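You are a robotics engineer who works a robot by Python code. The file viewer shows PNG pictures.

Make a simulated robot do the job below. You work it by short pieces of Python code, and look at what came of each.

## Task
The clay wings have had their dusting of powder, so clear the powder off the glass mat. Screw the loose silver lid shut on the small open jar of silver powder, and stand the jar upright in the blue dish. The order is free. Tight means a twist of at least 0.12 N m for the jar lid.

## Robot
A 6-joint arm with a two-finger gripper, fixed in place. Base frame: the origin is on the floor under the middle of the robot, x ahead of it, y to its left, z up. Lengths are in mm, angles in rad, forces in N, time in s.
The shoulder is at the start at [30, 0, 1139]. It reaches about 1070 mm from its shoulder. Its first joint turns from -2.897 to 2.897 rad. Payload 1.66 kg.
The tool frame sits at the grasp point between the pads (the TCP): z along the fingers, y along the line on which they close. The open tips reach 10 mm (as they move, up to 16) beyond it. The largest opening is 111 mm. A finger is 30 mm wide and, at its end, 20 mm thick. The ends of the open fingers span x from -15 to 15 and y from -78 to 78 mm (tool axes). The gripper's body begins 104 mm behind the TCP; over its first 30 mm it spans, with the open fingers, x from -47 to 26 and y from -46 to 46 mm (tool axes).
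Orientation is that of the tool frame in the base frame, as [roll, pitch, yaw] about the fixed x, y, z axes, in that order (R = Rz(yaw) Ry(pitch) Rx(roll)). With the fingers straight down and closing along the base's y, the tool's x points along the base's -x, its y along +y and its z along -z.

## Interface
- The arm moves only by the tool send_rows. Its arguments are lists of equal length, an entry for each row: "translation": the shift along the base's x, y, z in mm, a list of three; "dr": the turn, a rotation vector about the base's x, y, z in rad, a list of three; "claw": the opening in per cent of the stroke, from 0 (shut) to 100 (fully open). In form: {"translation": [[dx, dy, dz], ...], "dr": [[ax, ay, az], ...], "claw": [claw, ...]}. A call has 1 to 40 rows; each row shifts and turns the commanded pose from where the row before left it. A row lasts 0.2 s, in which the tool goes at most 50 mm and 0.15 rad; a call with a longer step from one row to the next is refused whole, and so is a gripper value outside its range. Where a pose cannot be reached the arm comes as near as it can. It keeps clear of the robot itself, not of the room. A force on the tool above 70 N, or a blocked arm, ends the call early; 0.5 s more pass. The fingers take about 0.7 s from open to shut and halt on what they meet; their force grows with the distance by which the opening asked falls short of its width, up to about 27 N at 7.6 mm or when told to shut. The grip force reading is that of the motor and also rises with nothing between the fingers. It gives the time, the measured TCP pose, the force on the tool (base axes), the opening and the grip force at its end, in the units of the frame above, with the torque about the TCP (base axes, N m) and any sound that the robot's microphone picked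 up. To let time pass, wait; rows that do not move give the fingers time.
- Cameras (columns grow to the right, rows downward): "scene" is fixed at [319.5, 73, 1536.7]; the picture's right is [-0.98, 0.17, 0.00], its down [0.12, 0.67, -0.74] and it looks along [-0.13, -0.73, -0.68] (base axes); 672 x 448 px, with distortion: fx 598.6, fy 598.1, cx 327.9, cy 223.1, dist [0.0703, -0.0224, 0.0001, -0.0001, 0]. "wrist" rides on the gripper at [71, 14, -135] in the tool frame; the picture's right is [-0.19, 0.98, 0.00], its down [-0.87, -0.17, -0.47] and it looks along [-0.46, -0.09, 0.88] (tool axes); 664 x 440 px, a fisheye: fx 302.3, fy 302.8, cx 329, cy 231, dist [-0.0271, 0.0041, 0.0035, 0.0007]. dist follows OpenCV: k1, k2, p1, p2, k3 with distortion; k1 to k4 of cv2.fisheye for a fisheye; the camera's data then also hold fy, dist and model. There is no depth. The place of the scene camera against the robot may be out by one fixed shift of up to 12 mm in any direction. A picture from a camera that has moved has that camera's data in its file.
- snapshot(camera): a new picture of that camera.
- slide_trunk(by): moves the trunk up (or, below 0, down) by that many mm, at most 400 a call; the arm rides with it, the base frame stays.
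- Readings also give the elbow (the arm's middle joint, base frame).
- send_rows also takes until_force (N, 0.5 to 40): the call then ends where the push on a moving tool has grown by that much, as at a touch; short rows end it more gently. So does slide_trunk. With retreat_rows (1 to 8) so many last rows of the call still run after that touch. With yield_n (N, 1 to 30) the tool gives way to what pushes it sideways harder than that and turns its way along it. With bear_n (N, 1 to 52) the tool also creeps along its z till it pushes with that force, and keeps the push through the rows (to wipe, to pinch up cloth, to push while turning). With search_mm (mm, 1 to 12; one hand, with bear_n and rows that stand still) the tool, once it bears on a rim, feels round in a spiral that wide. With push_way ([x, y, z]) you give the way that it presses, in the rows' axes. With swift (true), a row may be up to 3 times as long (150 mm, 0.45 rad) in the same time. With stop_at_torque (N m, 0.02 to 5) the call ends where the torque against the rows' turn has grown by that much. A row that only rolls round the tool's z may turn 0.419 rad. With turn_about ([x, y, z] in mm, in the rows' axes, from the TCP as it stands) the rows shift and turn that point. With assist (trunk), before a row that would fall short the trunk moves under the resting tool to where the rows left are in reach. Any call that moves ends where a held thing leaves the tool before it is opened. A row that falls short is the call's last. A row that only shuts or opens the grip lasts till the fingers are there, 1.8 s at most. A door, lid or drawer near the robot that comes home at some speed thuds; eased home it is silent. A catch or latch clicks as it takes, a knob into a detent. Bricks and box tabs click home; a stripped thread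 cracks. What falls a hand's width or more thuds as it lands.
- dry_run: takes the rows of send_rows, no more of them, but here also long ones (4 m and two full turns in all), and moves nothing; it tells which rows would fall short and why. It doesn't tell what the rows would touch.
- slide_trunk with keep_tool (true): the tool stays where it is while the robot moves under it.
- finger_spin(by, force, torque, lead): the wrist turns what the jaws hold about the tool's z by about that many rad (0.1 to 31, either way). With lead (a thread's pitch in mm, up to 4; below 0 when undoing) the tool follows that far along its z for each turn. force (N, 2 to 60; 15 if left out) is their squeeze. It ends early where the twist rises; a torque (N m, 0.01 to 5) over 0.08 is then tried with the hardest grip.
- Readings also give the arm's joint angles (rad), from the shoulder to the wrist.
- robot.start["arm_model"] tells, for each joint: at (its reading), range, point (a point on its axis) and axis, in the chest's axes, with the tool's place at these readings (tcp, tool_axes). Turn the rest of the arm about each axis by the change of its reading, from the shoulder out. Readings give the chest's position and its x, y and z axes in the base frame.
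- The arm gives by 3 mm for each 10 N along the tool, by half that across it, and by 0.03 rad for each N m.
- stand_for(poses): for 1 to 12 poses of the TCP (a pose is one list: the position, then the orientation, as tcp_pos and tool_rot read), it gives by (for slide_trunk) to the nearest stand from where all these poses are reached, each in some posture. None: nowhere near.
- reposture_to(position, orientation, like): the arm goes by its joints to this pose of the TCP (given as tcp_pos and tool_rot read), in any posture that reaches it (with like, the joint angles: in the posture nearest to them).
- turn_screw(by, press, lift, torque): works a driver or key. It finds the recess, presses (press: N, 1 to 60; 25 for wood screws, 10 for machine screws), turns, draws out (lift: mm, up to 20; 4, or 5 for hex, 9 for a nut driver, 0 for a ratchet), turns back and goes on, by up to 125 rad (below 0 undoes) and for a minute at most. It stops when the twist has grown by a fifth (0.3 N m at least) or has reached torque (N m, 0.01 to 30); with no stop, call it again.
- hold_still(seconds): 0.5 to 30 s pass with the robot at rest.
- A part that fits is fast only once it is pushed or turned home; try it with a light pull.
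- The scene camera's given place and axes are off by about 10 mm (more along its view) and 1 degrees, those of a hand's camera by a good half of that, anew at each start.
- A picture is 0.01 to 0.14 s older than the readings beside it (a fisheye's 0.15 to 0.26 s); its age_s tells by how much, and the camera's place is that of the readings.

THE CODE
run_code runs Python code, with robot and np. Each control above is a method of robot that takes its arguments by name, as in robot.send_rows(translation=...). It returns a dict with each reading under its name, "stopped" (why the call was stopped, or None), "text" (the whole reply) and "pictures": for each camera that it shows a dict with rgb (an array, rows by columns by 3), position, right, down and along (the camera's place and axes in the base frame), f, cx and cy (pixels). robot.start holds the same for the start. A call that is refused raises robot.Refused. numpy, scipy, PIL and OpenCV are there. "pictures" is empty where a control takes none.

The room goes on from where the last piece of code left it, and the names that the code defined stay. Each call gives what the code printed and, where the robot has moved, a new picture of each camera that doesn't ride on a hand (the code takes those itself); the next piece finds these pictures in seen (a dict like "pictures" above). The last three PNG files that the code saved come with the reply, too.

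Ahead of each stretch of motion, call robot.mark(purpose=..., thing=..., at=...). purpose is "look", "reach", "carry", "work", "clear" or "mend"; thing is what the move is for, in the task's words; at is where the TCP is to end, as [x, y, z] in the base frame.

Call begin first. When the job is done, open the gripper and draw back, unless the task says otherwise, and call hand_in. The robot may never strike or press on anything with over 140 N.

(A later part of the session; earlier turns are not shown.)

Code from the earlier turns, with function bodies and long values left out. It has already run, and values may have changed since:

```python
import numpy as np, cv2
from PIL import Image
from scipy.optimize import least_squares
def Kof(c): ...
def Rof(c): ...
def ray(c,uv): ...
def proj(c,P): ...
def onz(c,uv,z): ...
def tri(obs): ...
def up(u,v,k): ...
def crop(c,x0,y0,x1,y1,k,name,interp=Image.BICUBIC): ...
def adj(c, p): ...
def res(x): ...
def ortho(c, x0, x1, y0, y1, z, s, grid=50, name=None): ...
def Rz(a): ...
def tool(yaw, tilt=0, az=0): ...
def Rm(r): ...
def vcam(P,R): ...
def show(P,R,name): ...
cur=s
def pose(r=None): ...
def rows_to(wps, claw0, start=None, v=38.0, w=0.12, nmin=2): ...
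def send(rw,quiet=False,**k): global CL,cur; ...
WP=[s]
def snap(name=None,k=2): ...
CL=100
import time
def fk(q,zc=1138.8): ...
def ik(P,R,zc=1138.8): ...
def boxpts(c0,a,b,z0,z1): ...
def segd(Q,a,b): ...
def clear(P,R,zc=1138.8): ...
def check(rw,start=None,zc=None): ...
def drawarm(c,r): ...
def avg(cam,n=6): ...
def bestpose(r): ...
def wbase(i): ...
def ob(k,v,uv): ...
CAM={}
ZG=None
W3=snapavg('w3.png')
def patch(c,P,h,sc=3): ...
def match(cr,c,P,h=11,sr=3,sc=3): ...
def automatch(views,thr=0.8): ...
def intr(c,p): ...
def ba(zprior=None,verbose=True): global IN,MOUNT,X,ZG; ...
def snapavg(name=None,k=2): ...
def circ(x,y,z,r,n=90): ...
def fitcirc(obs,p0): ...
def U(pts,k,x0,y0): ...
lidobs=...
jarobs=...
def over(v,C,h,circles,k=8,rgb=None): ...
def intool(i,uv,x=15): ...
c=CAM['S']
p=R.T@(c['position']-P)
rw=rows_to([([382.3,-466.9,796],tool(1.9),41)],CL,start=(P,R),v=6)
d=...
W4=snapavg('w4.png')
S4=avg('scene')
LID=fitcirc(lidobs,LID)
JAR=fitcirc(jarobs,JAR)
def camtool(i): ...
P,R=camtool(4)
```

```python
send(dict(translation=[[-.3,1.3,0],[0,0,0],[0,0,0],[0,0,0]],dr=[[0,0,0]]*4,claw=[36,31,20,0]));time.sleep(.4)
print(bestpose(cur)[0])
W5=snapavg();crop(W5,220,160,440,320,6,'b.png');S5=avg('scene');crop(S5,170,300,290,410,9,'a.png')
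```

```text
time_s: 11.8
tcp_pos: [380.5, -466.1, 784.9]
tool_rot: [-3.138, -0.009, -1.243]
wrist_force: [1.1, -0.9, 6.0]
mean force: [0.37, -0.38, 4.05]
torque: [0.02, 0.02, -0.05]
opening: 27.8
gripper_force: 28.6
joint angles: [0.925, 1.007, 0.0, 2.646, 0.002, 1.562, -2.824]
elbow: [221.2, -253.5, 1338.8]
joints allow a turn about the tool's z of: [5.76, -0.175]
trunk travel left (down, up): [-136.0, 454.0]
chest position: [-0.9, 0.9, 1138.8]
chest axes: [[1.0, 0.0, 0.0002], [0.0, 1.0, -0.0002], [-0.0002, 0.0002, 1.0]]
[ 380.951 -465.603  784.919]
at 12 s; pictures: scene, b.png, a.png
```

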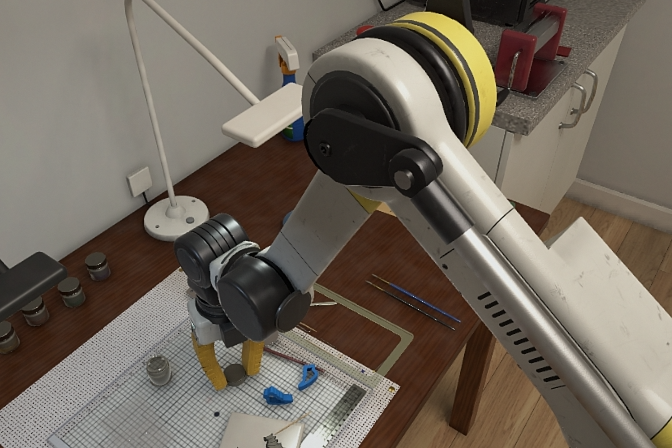

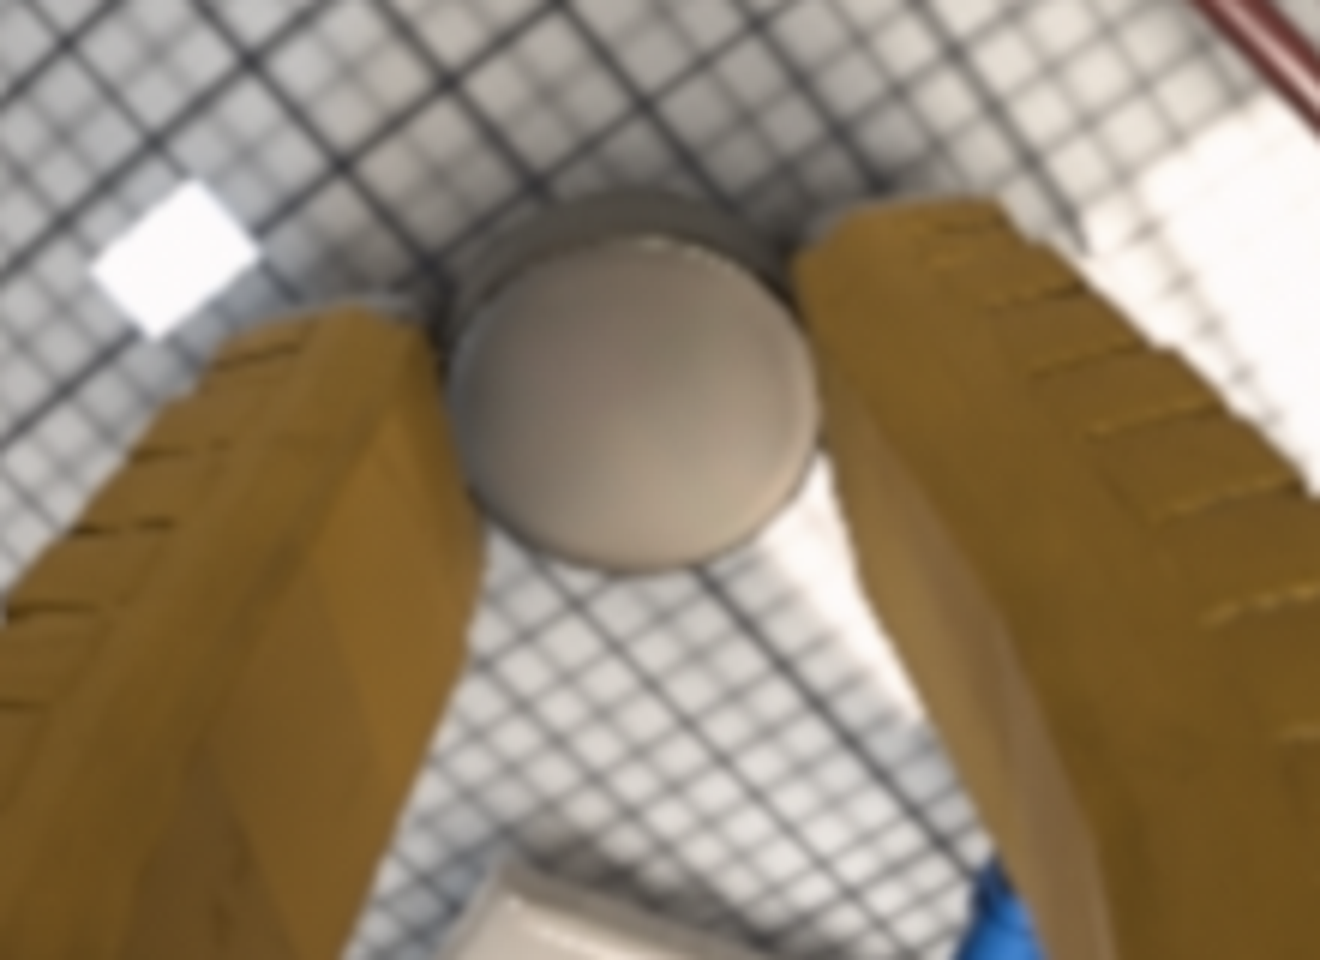

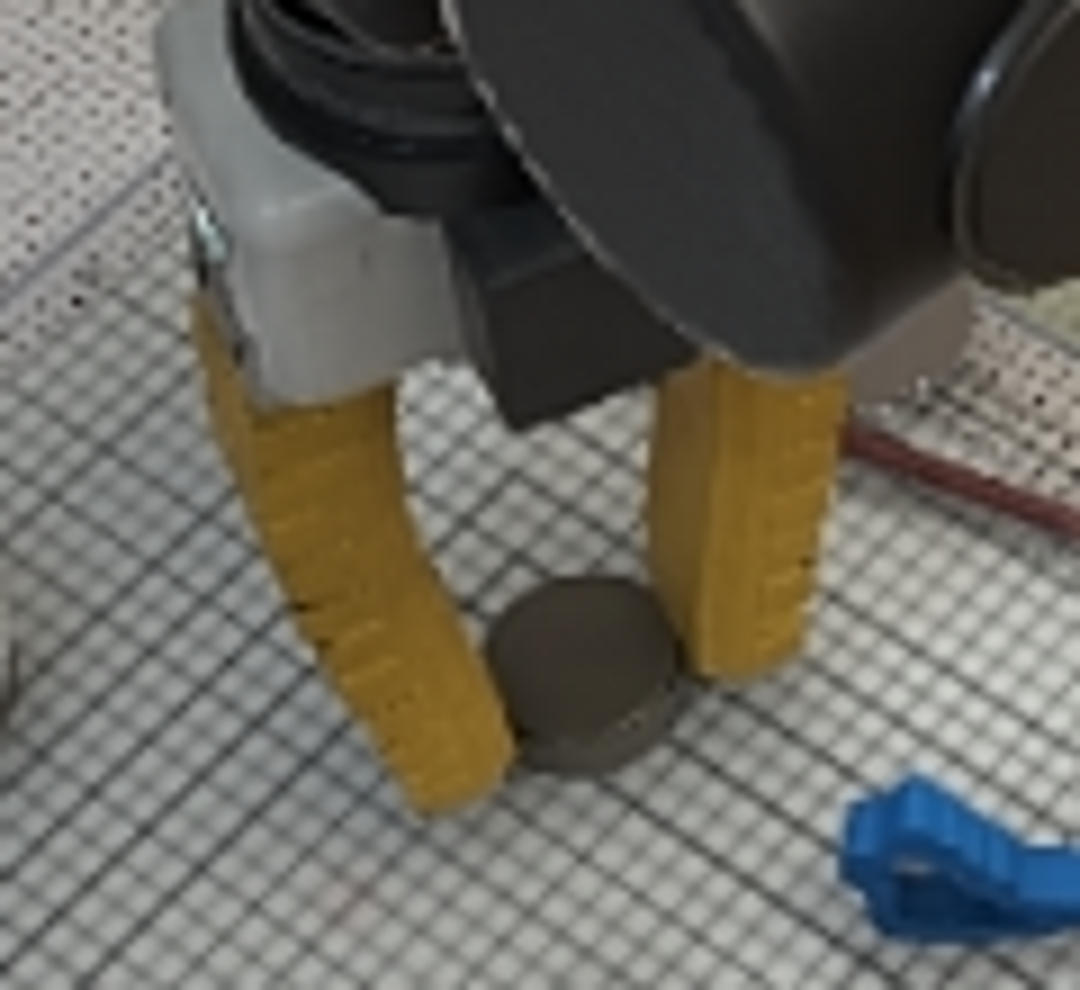

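```python
robot.mark(purpose='carry',thing='the silver lid',at=[491.6,-482.2,820])
P,R=bestpose(cur)
rw=rows_to([([385,-466.5,812],tool(1.9),0),([425,-472.5,838],tool(1.95),0),([478,-480.3,838],tool(2.0),0),([491.6,-482.2,831],tool(2.02),0)],0,start=(P-[-.4,0,1.3],tool(1.9)),v=17)
print(check(rw))
send(rw);time.sleep(.4)
print(bestpose(cur)[0])
W6=snapavg('w6.png');crop(W6,220,150,440,310,6,'b.png');S6=avg('scene');crop(S6,100,290,220,400,9,'a.png')
```

```text
[[65, 107], [58, 100], [51, 92], [42, 79], [37, 66], [37, 56], [39, 46], [43, 35], [47, 27], [50, 23]]
time_s: 14.3
tcp_pos: [492.8, -483.4, 831.2]
tool_rot: [3.141, -0.007, -1.123]
wrist_force: [0.4, 0.0, 0.0]
torque: [0.0, 0.04, 0.0]
opening: 25.9
gripper_force: 26.4
joint angles: [0.806, 1.044, 0.0, 2.358, -0.002, 1.564, -2.824]
elbow: [255.0, -233.6, 1325.7]
joints allow a turn about the tool's z of: [5.76, -0.175]
trunk travel left (down, up): [-136.0, 454.0]
chest position: [-0.7, 0.8, 1138.8]
chest axes: [[1.0, 0.0, 0.0], [0.0, 1.0, -0.0001], [0.0, 0.0001, 1.0]]
[ 492.922 -483.284  831.845]
at 14 s; pictures: scene, w6.png, b.png, a.png
```

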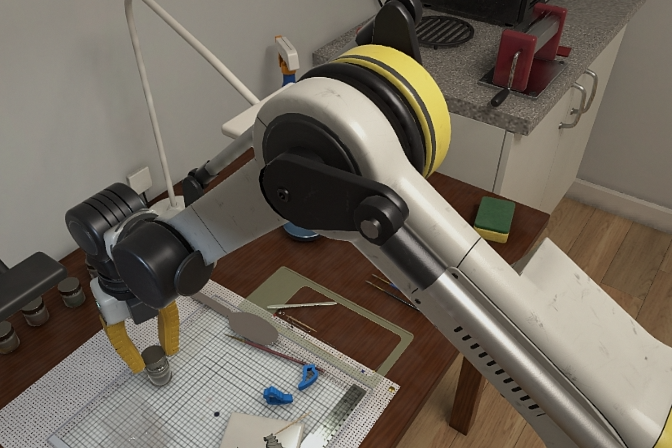

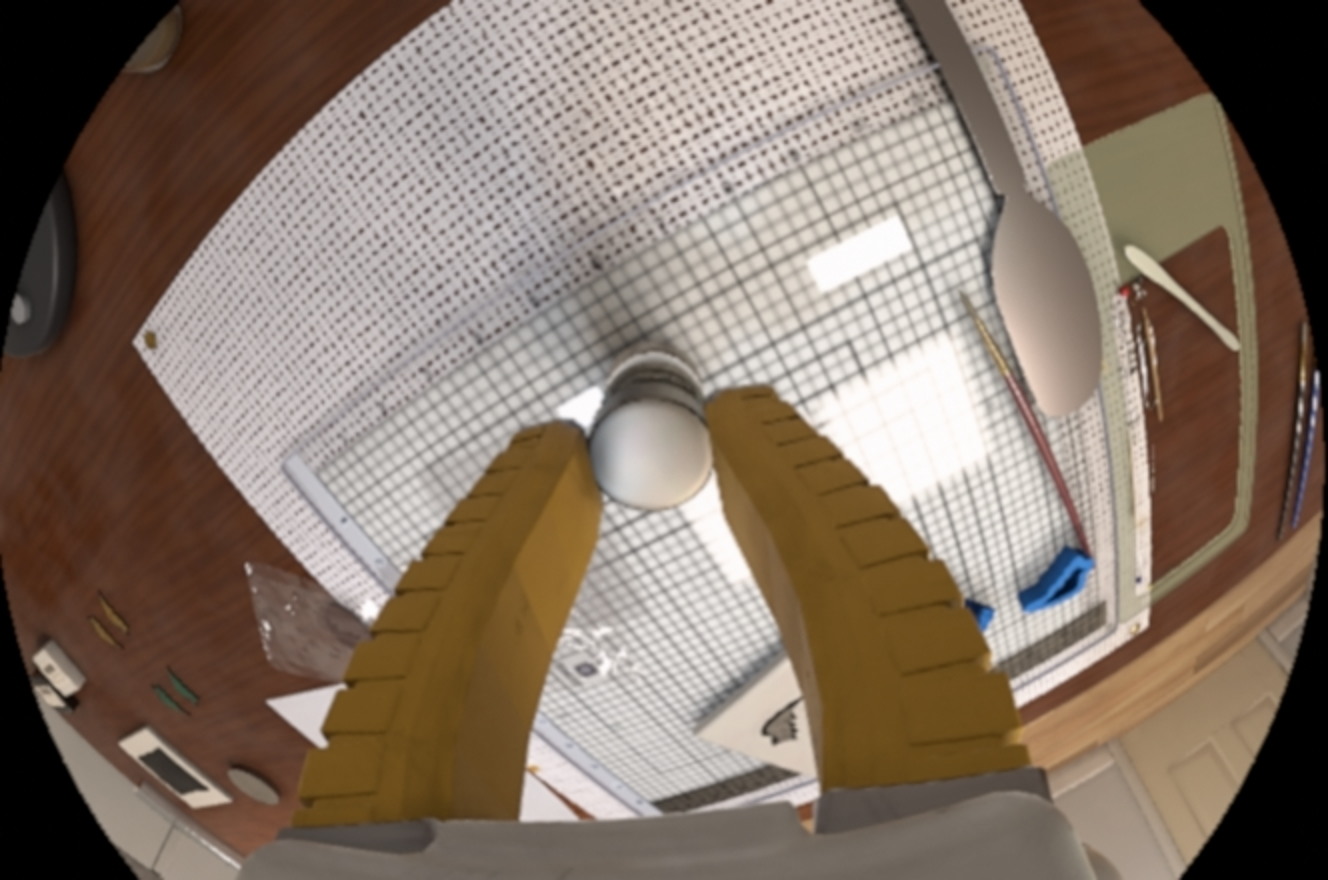

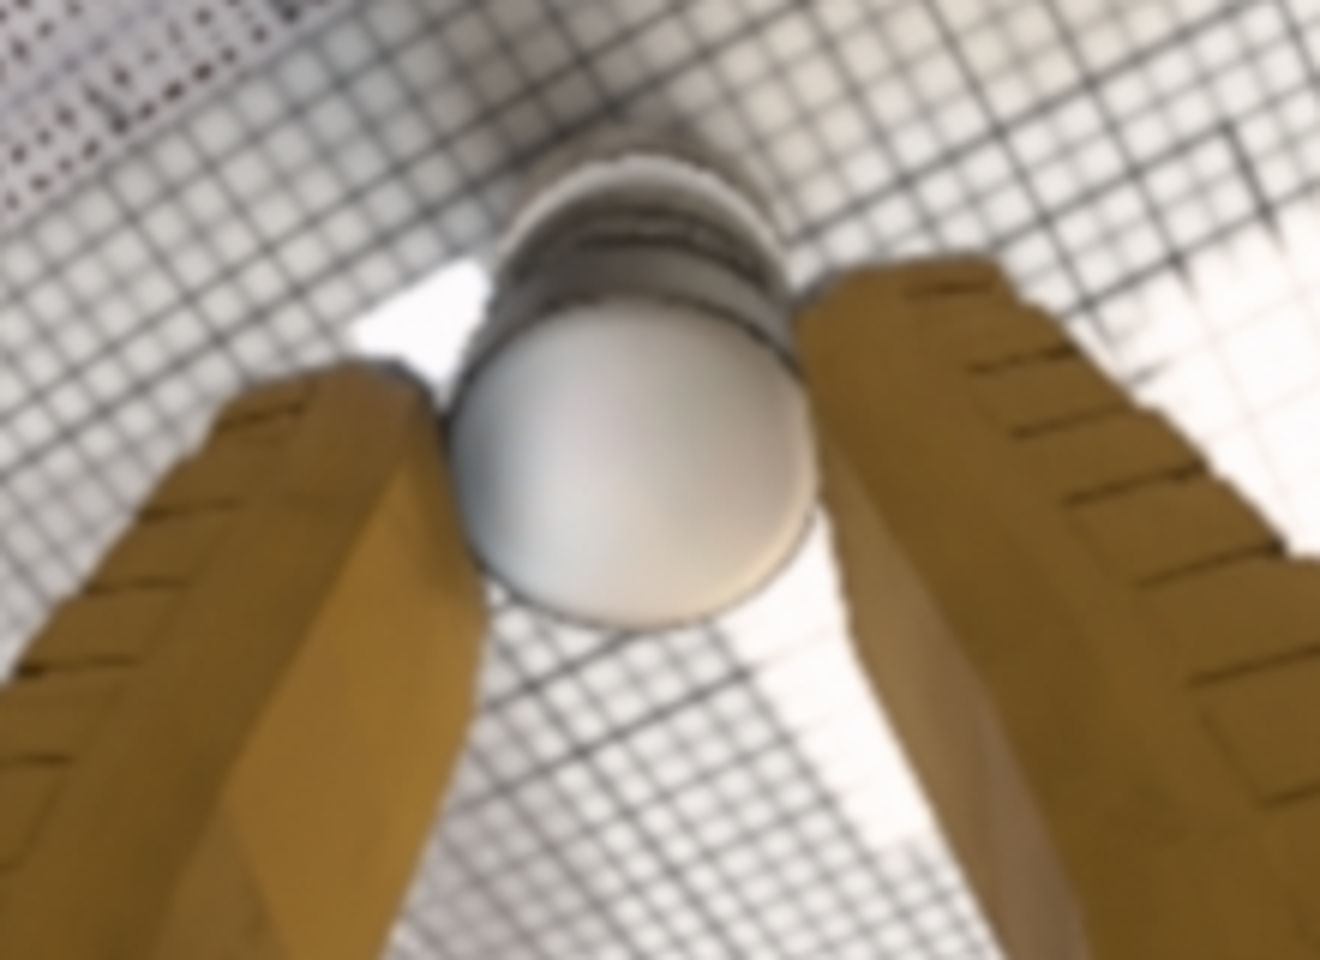

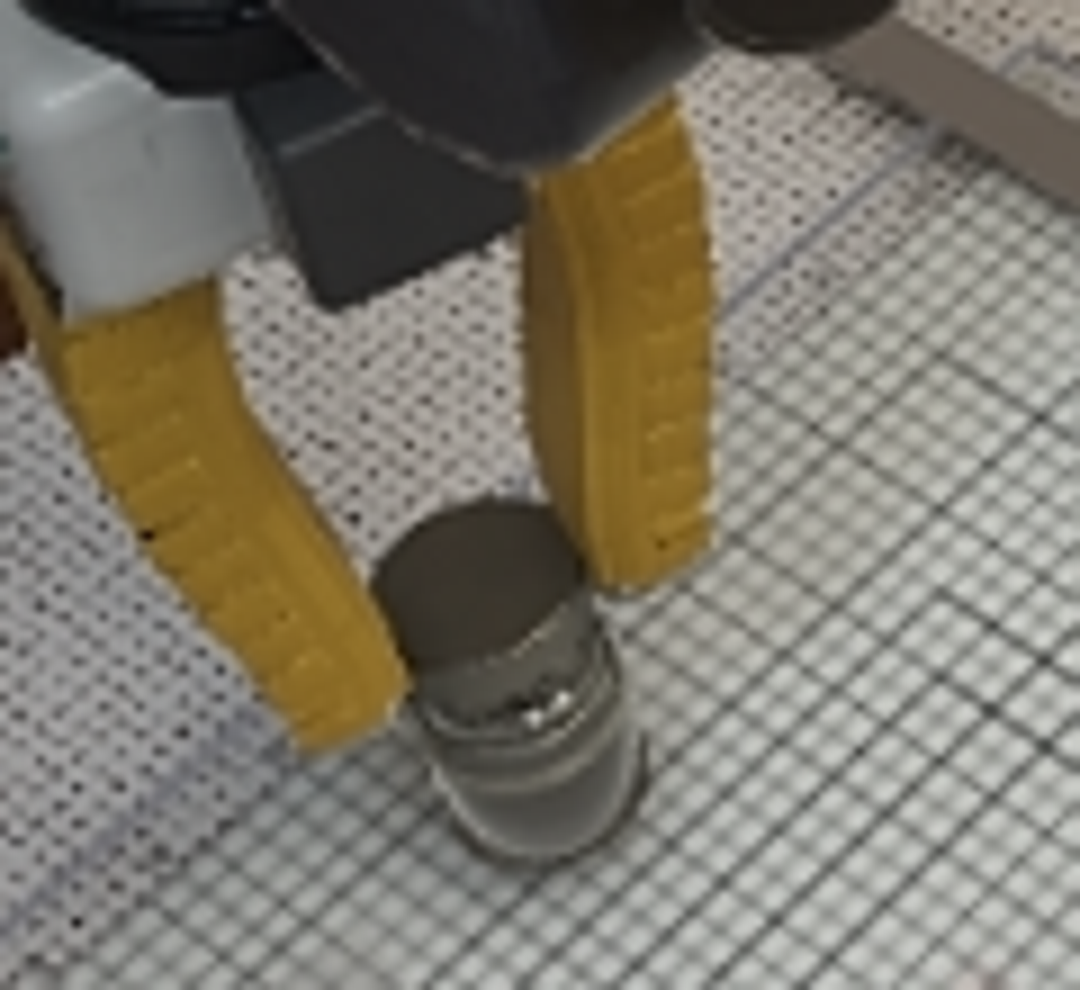

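```python
ob('pin',6,up(1134,630,2));ob('red',6,up(1125,292,2))
ob('pin3',6,up(151,340,2));ob('pin3',3,up(22,380,2));ob('pin3',1,up(712,551,2))
automatch([5,6],0.72);ba(verbose=False)
jarobs.append((4,U([(120,520),(145,410),(200,345),(270,325),(350,360),(440,440),(505,560),(535,690),(510,790),(450,845),(370,862),(290,830),(200,750),(140,640)],10,80,145)))
LID=fitcirc(lidobs,LID);JAR=fitcirc(jarobs,JAR)
def fitdisc(obs,p0,rfix=None):
    def f(p):
        n=np.array([p[4],p[5],1]);n/=np.linalg.norm(n);r=[]
        for v,uv in obs:
            c=CAM[v];d=ray(c,uv);Q=c['position']+d*(((p[:3]-c['position'])@n)/(d@n))[:,None]
            r+=list((np.linalg.norm(Q-p[:3],axis=1)-p[3])*c['f']/np.linalg.norm(c['position']-p[:3]))
        if rfix: r.append((p[3]-rfix)*10)
        return r
    s_=least_squares(f,p0);print(s_.x,'rms',np.sqrt(np.mean(s_.fun**2)).round(2));return s_.x
held=[(6,U([(448,460),(465,540),(520,602),(590,630),(660,631),(740,603),(800,540),(820,460),(800,380),(745,325),(680,298),(620,295),(540,318),(475,378)],6,220,150)),
('S',U([(372,600),(392,545),(440,508),(495,497),(550,513),(582,560),(565,615),(515,655),(450,668),(398,648)],9,100,290))]
H1=fitcirc(held,[492,-483,828,17]);H2=fitdisc(held,[492,-483,828,17,0,0],LID[3])
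fitdisc(lidobs,np.r_[LID,0,0])
P,R=camtool(6);print('tool',P,R[:,2],'lid in tool',R.T@(H1[:3]-P))
cs=[H1,H1-[0,0,11,0],[JAR[0],JAR[1],ZG+2.5,16],[JAR[0],JAR[1],ZG+29,16]]
Image.fromarray(np.hstack([over(6,JAR[:3],48,cs),over('S',JAR[:3]-[0,0,6],27,cs,rgb=S6['rgb'])])).resize((1320,660)).save('c.png')
```

```text
S [  4.319   0.746 -16.136   0.023  -0.017  -0.006] mount [ 1.503 -0.259 -1.877  0.003  0.002  0.003] +- [0.714 1.18  1.535] zg 767.2200578475937 +- 1.6609425740821515 cost 78.7784309636727 453
intr [-0.008  1.229  2.157 -0.002 -0.001 -0.003 -0.244  0.231 -0.002 -0.003] [0.006 2.026 2.246 0.008 0.002 0.003 1.009 0.976 0.002 0.001]
[[ 0.091  0.064  0.017 -0.     0.    -0.001]
 [-0.191 -0.275  0.061  0.002 -0.001  0.001]
 [ 0.111  0.544 -0.354 -0.001  0.001 -0.002]
 [ 0.082 -0.069  0.623 -0.    -0.002  0.004]
 [ 0.058 -1.301 -0.229  0.002  0.001 -0.   ]
 [-0.391  0.358  0.24  -0.     0.    -0.001]
 [ 0.25   0.678 -0.369 -0.001  0.001 -0.001]]
S 48 rms 0.2 max 0.64
0 7 rms 0.22 max 0.41
1 11 rms 0.54 max 1.14
2 39 rms 0.22 max 0.83
3 24 rms 0.35 max 1.07
4 19 rms 0.13 max 0.28
5 15 rms 0.14 max 0.28
6 13 rms 0.18 max 0.35
[ 382.008 -466.823  780.787   16.924] rms px 0.28
[ 492.088 -482.867  807.7     14.572] rms px 0.35
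[ 493.077 -484.23   828.939   16.634] rms px 0.44
[ 492.949 -484.118  828.713   16.854   -0.061    0.003] rms 0.46
[ 381.96  -466.839  780.781   16.871   -0.034   -0.011] rms 0.23
tool [ 492.424 -482.79   832.578] [ 0.003 -0.005 -1.   ] lid in tool [1.56  0.036 3.648]
at 14 s; pictures: c.png
```

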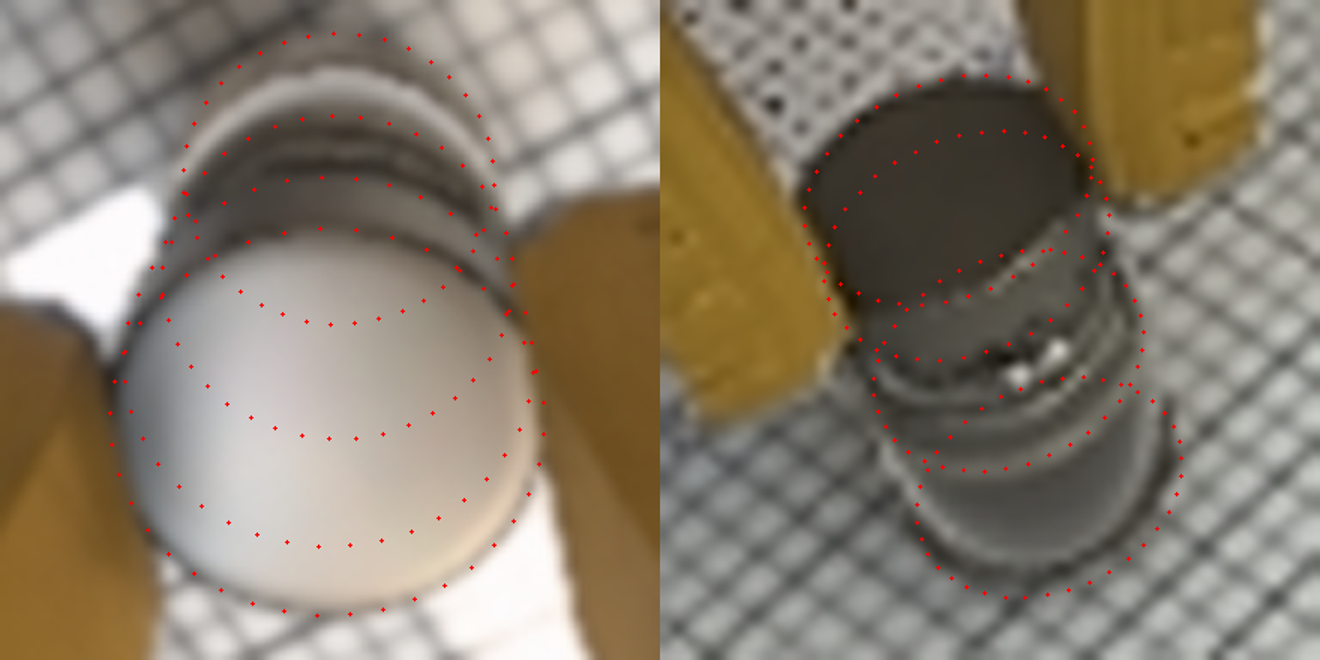

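```python
tr=[[-.5,.6,-3],[-.4,.6,-3],[0,0,-2]]+[[0,0,-1.2]]*11
send(dict(translation=tr,dr=[[0,0,0]]*len(tr),claw=[0]*len(tr)),until_force=3);time.sleep(.4)
print(bestpose(cur)[0])
W7=snapavg();crop(W7,220,150,440,310,6,'b.png');S7=avg('scene');crop(S7,100,290,220,400,9,'a.png')
```

```text
time_s: 16.5
tcp_pos: [491.3, -480.2, 819.7]
tool_rot: [3.141, -0.007, -1.123]
wrist_force: [-0.1, -1.0, -0.1]
torque: [-0.05, 0.0, -0.03]
opening: 26.5
gripper_force: 26.2
joint angles: [0.805, 1.063, 0.0, 2.384, -0.002, 1.564, -2.822]
elbow: [257.7, -237.7, 1320.5]
joints allow a turn about the tool's z of: [5.76, -0.175]
trunk travel left (down, up): [-136.0, 454.0]
chest position: [-0.7, 0.7, 1138.7]
chest axes: [[1.0, 0.0, 0.0], [0.0, 1.0, 0.0], [0.0, 0.0, 1.0]]
stopped in row 9: the force on the tool changed by as much as was asked; the commanded pose now lies on the row's line, as far along as the tool got
[ 491.394 -480.46   819.721]
at 17 s; pictures: scene, b.png, a.png
```

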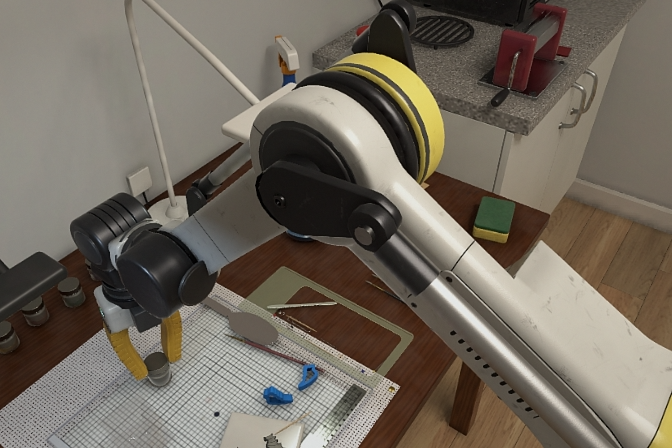

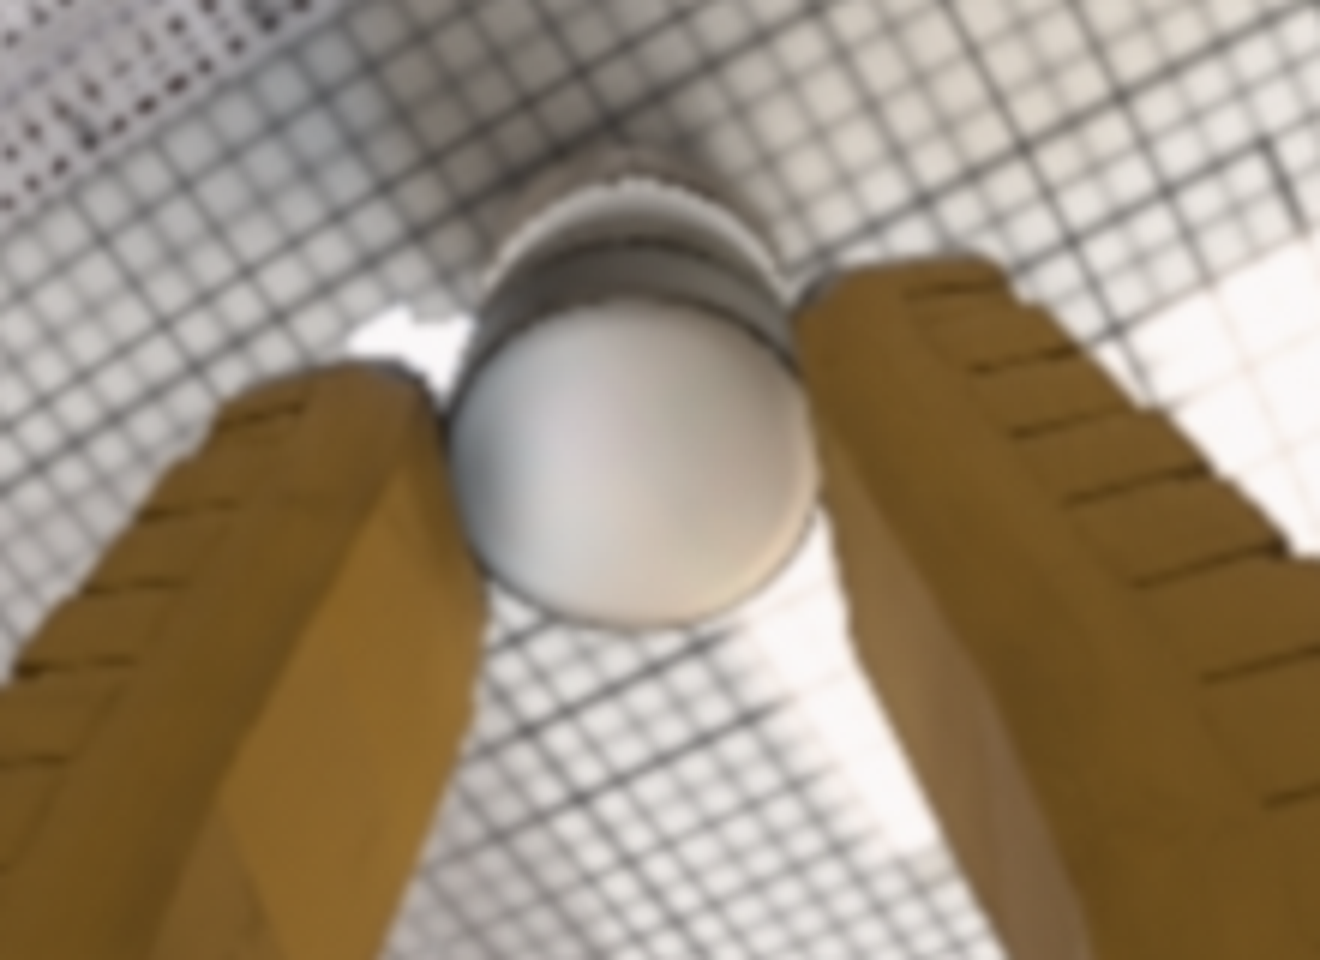

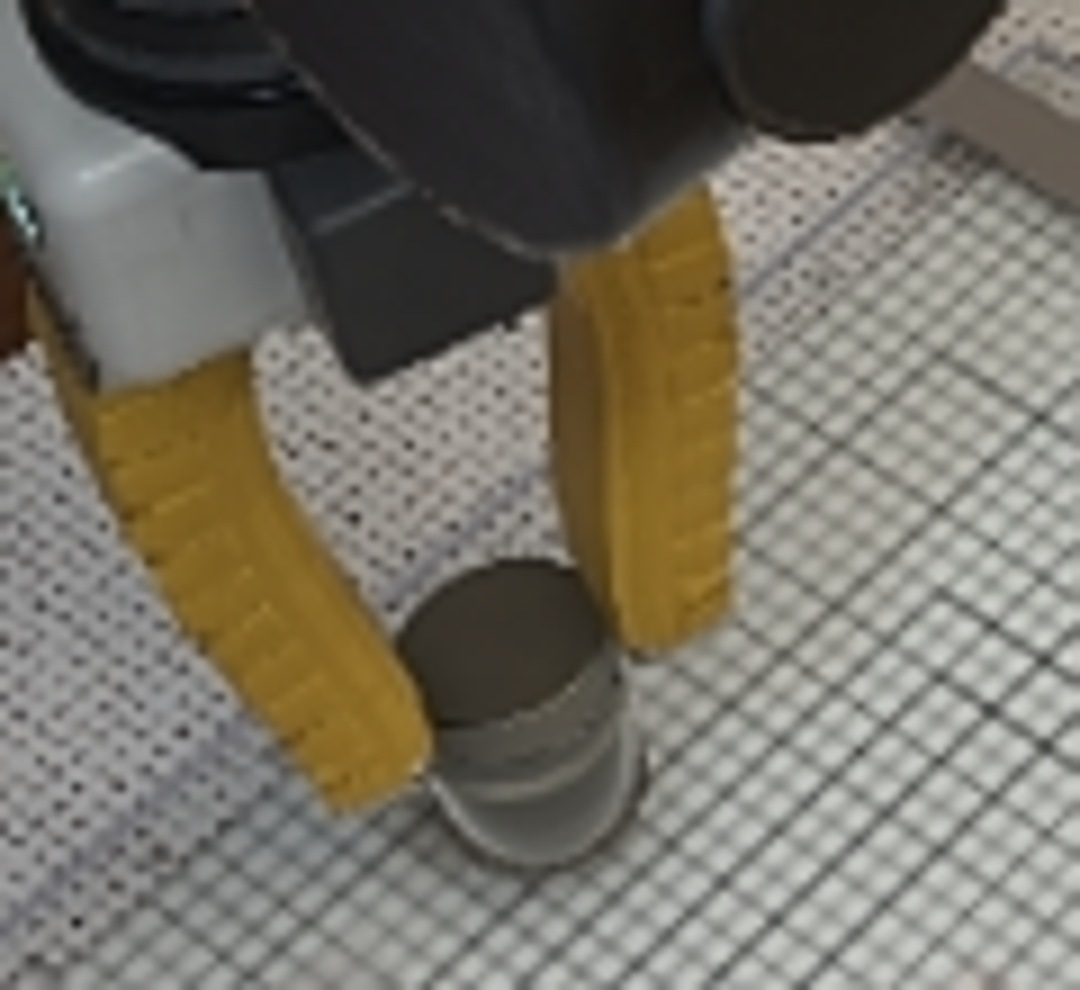

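```python
automatch([7],0.72);ba(verbose=False);JAR=fitcirc(jarobs,JAR)
held=[(7,held[0][1]),('S',U([(398,660),(418,605),(465,568),(520,557),(575,573),(608,620),(590,675),(540,714),(478,728),(425,708)],9,100,290))]
H1=fitcirc(held,[492,-483,816,17]);P,R=camtool(7);print('tool',P,R[:,2],'lid in tool',R.T@(H1[:3]-P))
cs=[H1,H1-[0,0,11,0],[JAR[0],JAR[1],ZG+2.5,16],[JAR[0],JAR[1],ZG+29,16]]
Image.fromarray(np.hstack([over(7,JAR[:3],48,cs),over('S',JAR[:3]-[0,0,6],27,cs,rgb=S7['rgb'])])).resize((1320,660)).save('c.png')
```

```text
S [  3.708   1.105 -15.187   0.023  -0.017  -0.007] mount [ 1.497 -0.07  -1.825  0.001  0.001  0.003] +- [0.691 1.163 1.528] zg 767.6413139108068 +- 1.6427025401948427 cost 81.87533255307243 488
intr [-0.008  1.387  2.053 -0.001 -0.001 -0.002 -0.371  0.512 -0.002 -0.003] [0.006 2.014 2.243 0.008 0.002 0.003 0.991 0.873 0.002 0.001]
[[ 0.073  0.079  0.028 -0.     0.    -0.   ]
 [-0.19  -0.28   0.09   0.002 -0.001  0.001]
 [ 0.128  0.501 -0.373 -0.001  0.001 -0.002]
 [ 0.146 -0.016  0.63  -0.    -0.002  0.005]
 [ 0.117 -1.22  -0.267  0.001  0.001 -0.   ]
 [-0.331  0.428  0.205 -0.     0.    -0.001]
 [ 0.451  0.815 -0.332 -0.001  0.001 -0.001]
 [-0.384 -0.309  0.007  0.    -0.    -0.001]]
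S 49 rms 0.2 max 0.65
0 7 rms 0.21 max 0.37
1 11 rms 0.6 max 1.25
2 39 rms 0.22 max 0.83
3 24 rms 0.36 max 1.06
4 19 rms 0.13 max 0.28
5 15 rms 0.14 max 0.29
6 13 rms 0.18 max 0.41
7 13 rms 0.13 max 0.38
[ 491.793 -482.67   808.007   14.547] rms px 0.35
[ 492.313 -481.682  815.585   16.664] rms px 0.37
tool [ 491.858 -480.638  819.561] [ 0.004 -0.006 -1.   ] lid in tool [1.11  0.044 3.984]
at 17 s; pictures: c.png
```

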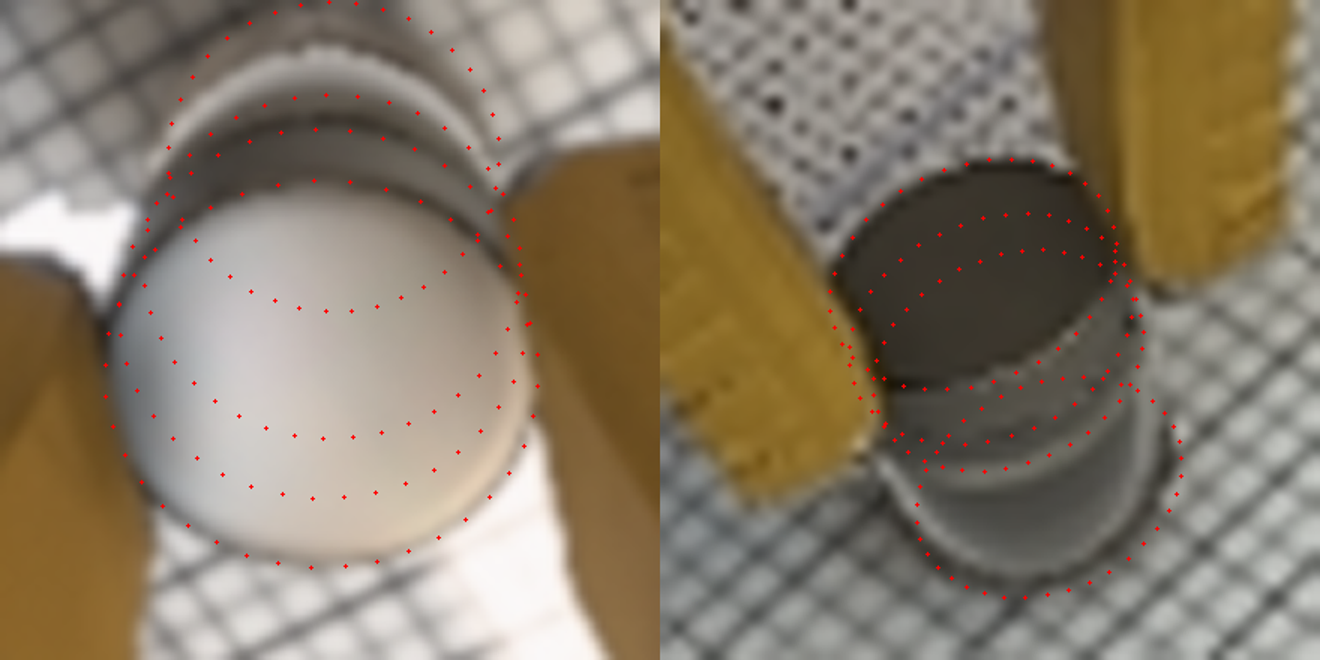

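```python
robot.mark(purpose='work',thing='the silver lid',at=[491.5,-481.5,815])
tr=[[0,-.5,0],[0,0,0]]+[[0,0,0]]*11
dr=[[0,0,0]]*2+[[0,0,-.14]]+[[0,0,-.27]]*10
try:
    send(dict(translation=tr,dr=dr,claw=[0]*len(tr)),bear_n=10,stop_at_torque=0.16);time.sleep(.4)
    print(bestpose(cur)[0])
    W8=snapavg('w8.png');crop(W8,220,150,440,310,6,'b.png');S8=avg('scene');crop(S8,100,290,220,400,9,'a.png')
except robot.Refused as e: print('refused',e)
```

```text
time_s: 19.6
tcp_pos: [490.9, -481.1, 817.6]
tool_rot: [-3.135, -0.001, 2.325]
wrist_force: [0.7, -1.7, 8.6]
torque: [-0.04, -0.01, 0.03]
opening: 27.5
gripper_force: 29.3
joint angles: [0.805, 1.075, 0.0, 2.379, -0.005, 1.576, 0.01]
elbow: [256.7, -234.6, 1316.3]
joints allow a turn about the tool's z of: [2.967, -2.967]
trunk travel left (down, up): [-136.0, 454.0]
chest position: [-1.0, 0.9, 1138.8]
chest axes: [[1.0, 0.0, 0.0003], [0.0, 1.0, -0.0002], [-0.0003, 0.0002, 1.0]]
[ 491.081 -481.31   817.292]
at 20 s; pictures: scene, w8.png, b.png, a.png
```

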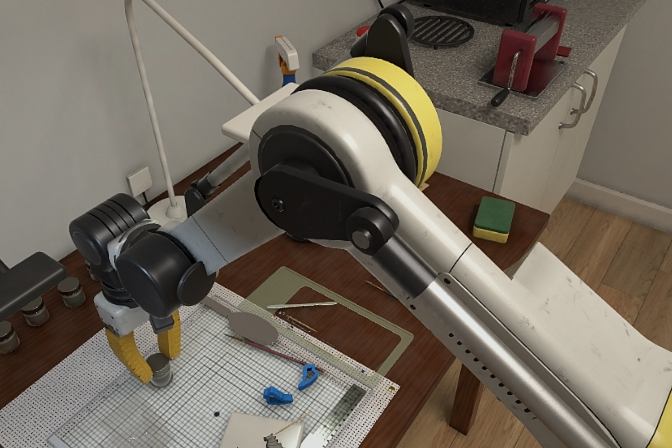

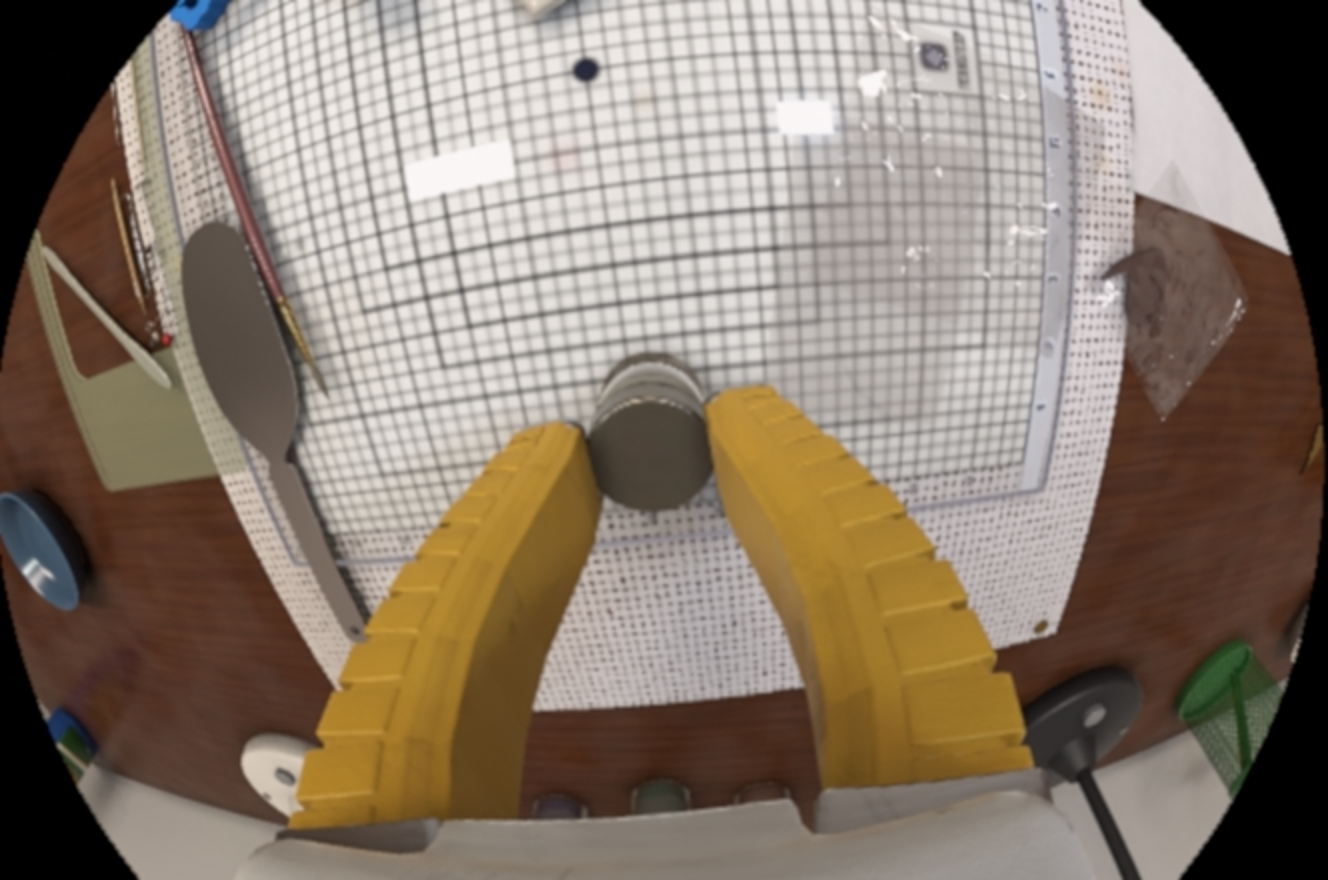

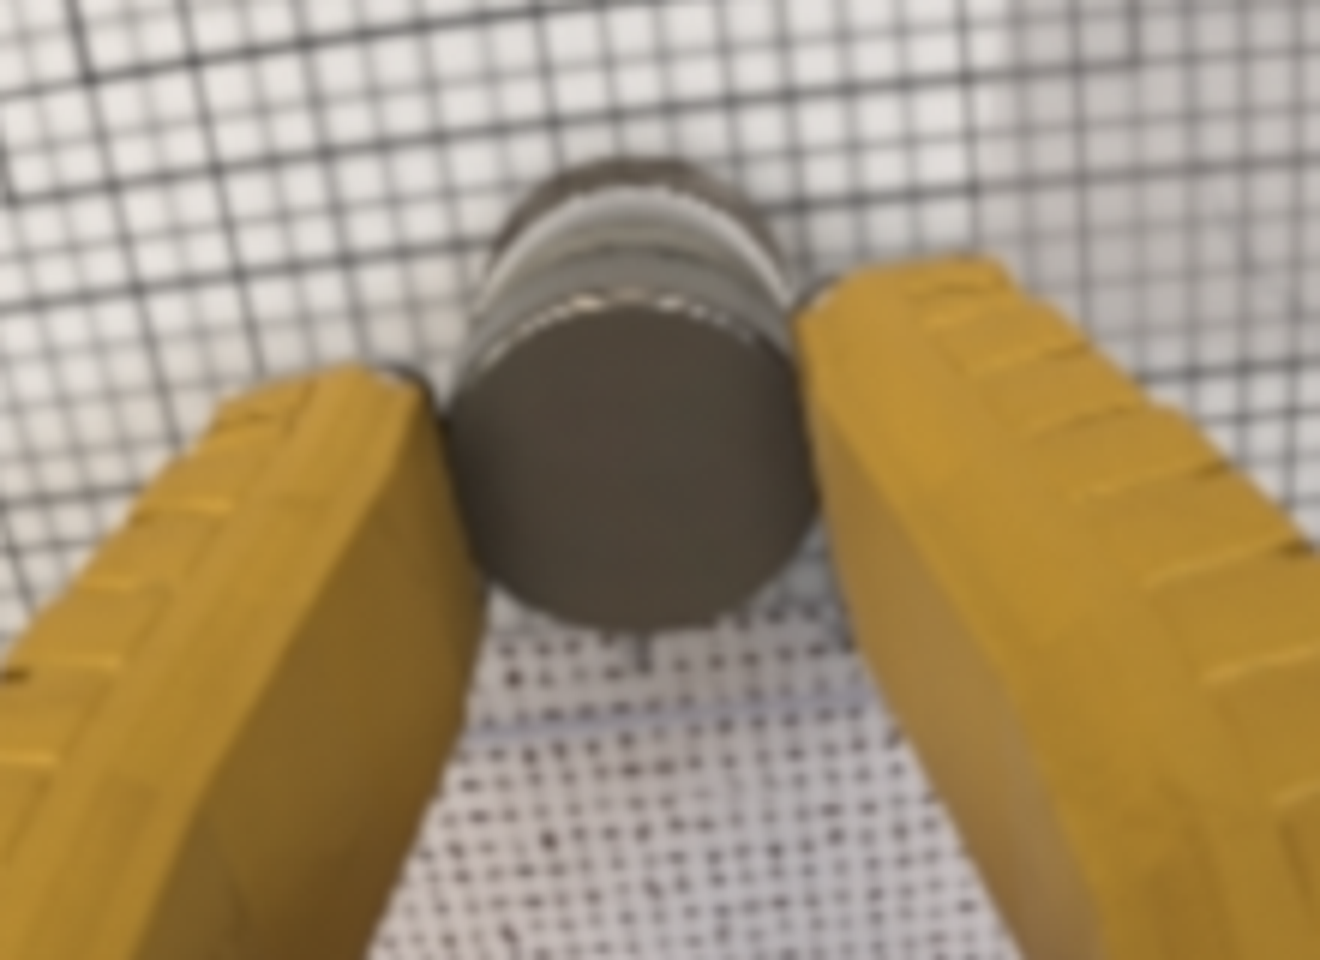

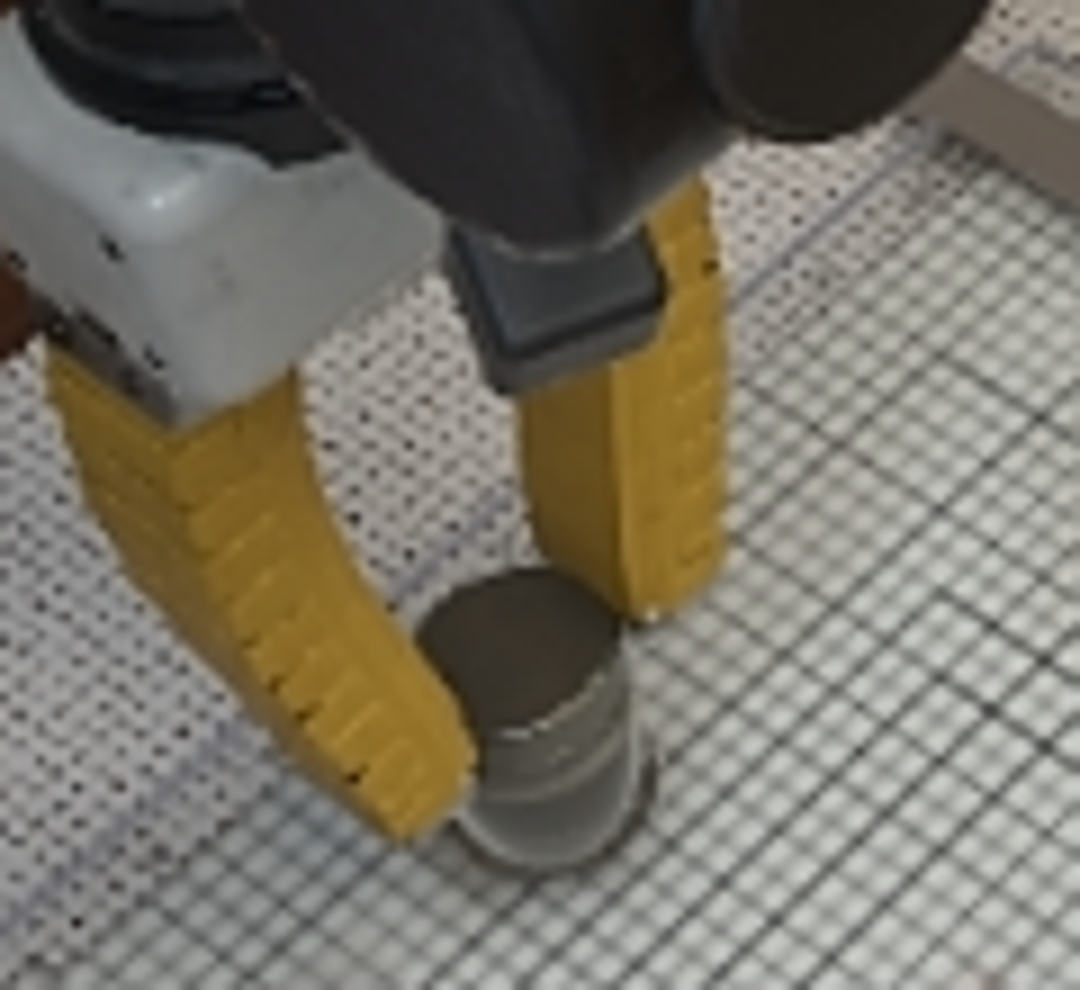

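```python
dr=[[0,0,-.1]]+[[0,0,-.2]]*14
send(dict(translation=[[0,0,0]]*len(dr),dr=dr,claw=[0]*len(dr)),bear_n=20,stop_at_torque=0.17);time.sleep(.4)
print(bestpose(cur)[0])
W9=snapavg('w9.png');crop(W9,220,150,440,310,6,'b.png');S9=avg('scene');crop(S9,100,290,220,400,9,'a.png')
```

```text
time_s: 23.0
tcp_pos: [489.5, -480.0, 810.9]
tool_rot: [-3.137, -0.006, -0.574]
wrist_force: [0.0, 1.5, 18.0]
torque: [0.0, -0.02, 0.05]
opening: 37.2
gripper_force: 24.6
joint angles: [0.81, 1.082, 0.0, 2.396, 0.007, 1.566, 2.904]
elbow: [254.3, -238.1, 1312.3]
joints allow a turn about the tool's z of: [0.0, -5.934]
trunk travel left (down, up): [-136.0, 454.0]
chest position: [0.0, 0.5, 1138.4]
chest axes: [[1.0, 0.0, 0.0011], [0.0, 1.0, -0.001], [-0.0011, 0.001, 1.0]]
[ 490.153 -480.773  810.575]
at 23 s; pictures: scene, w9.png, b.png, a.png
```

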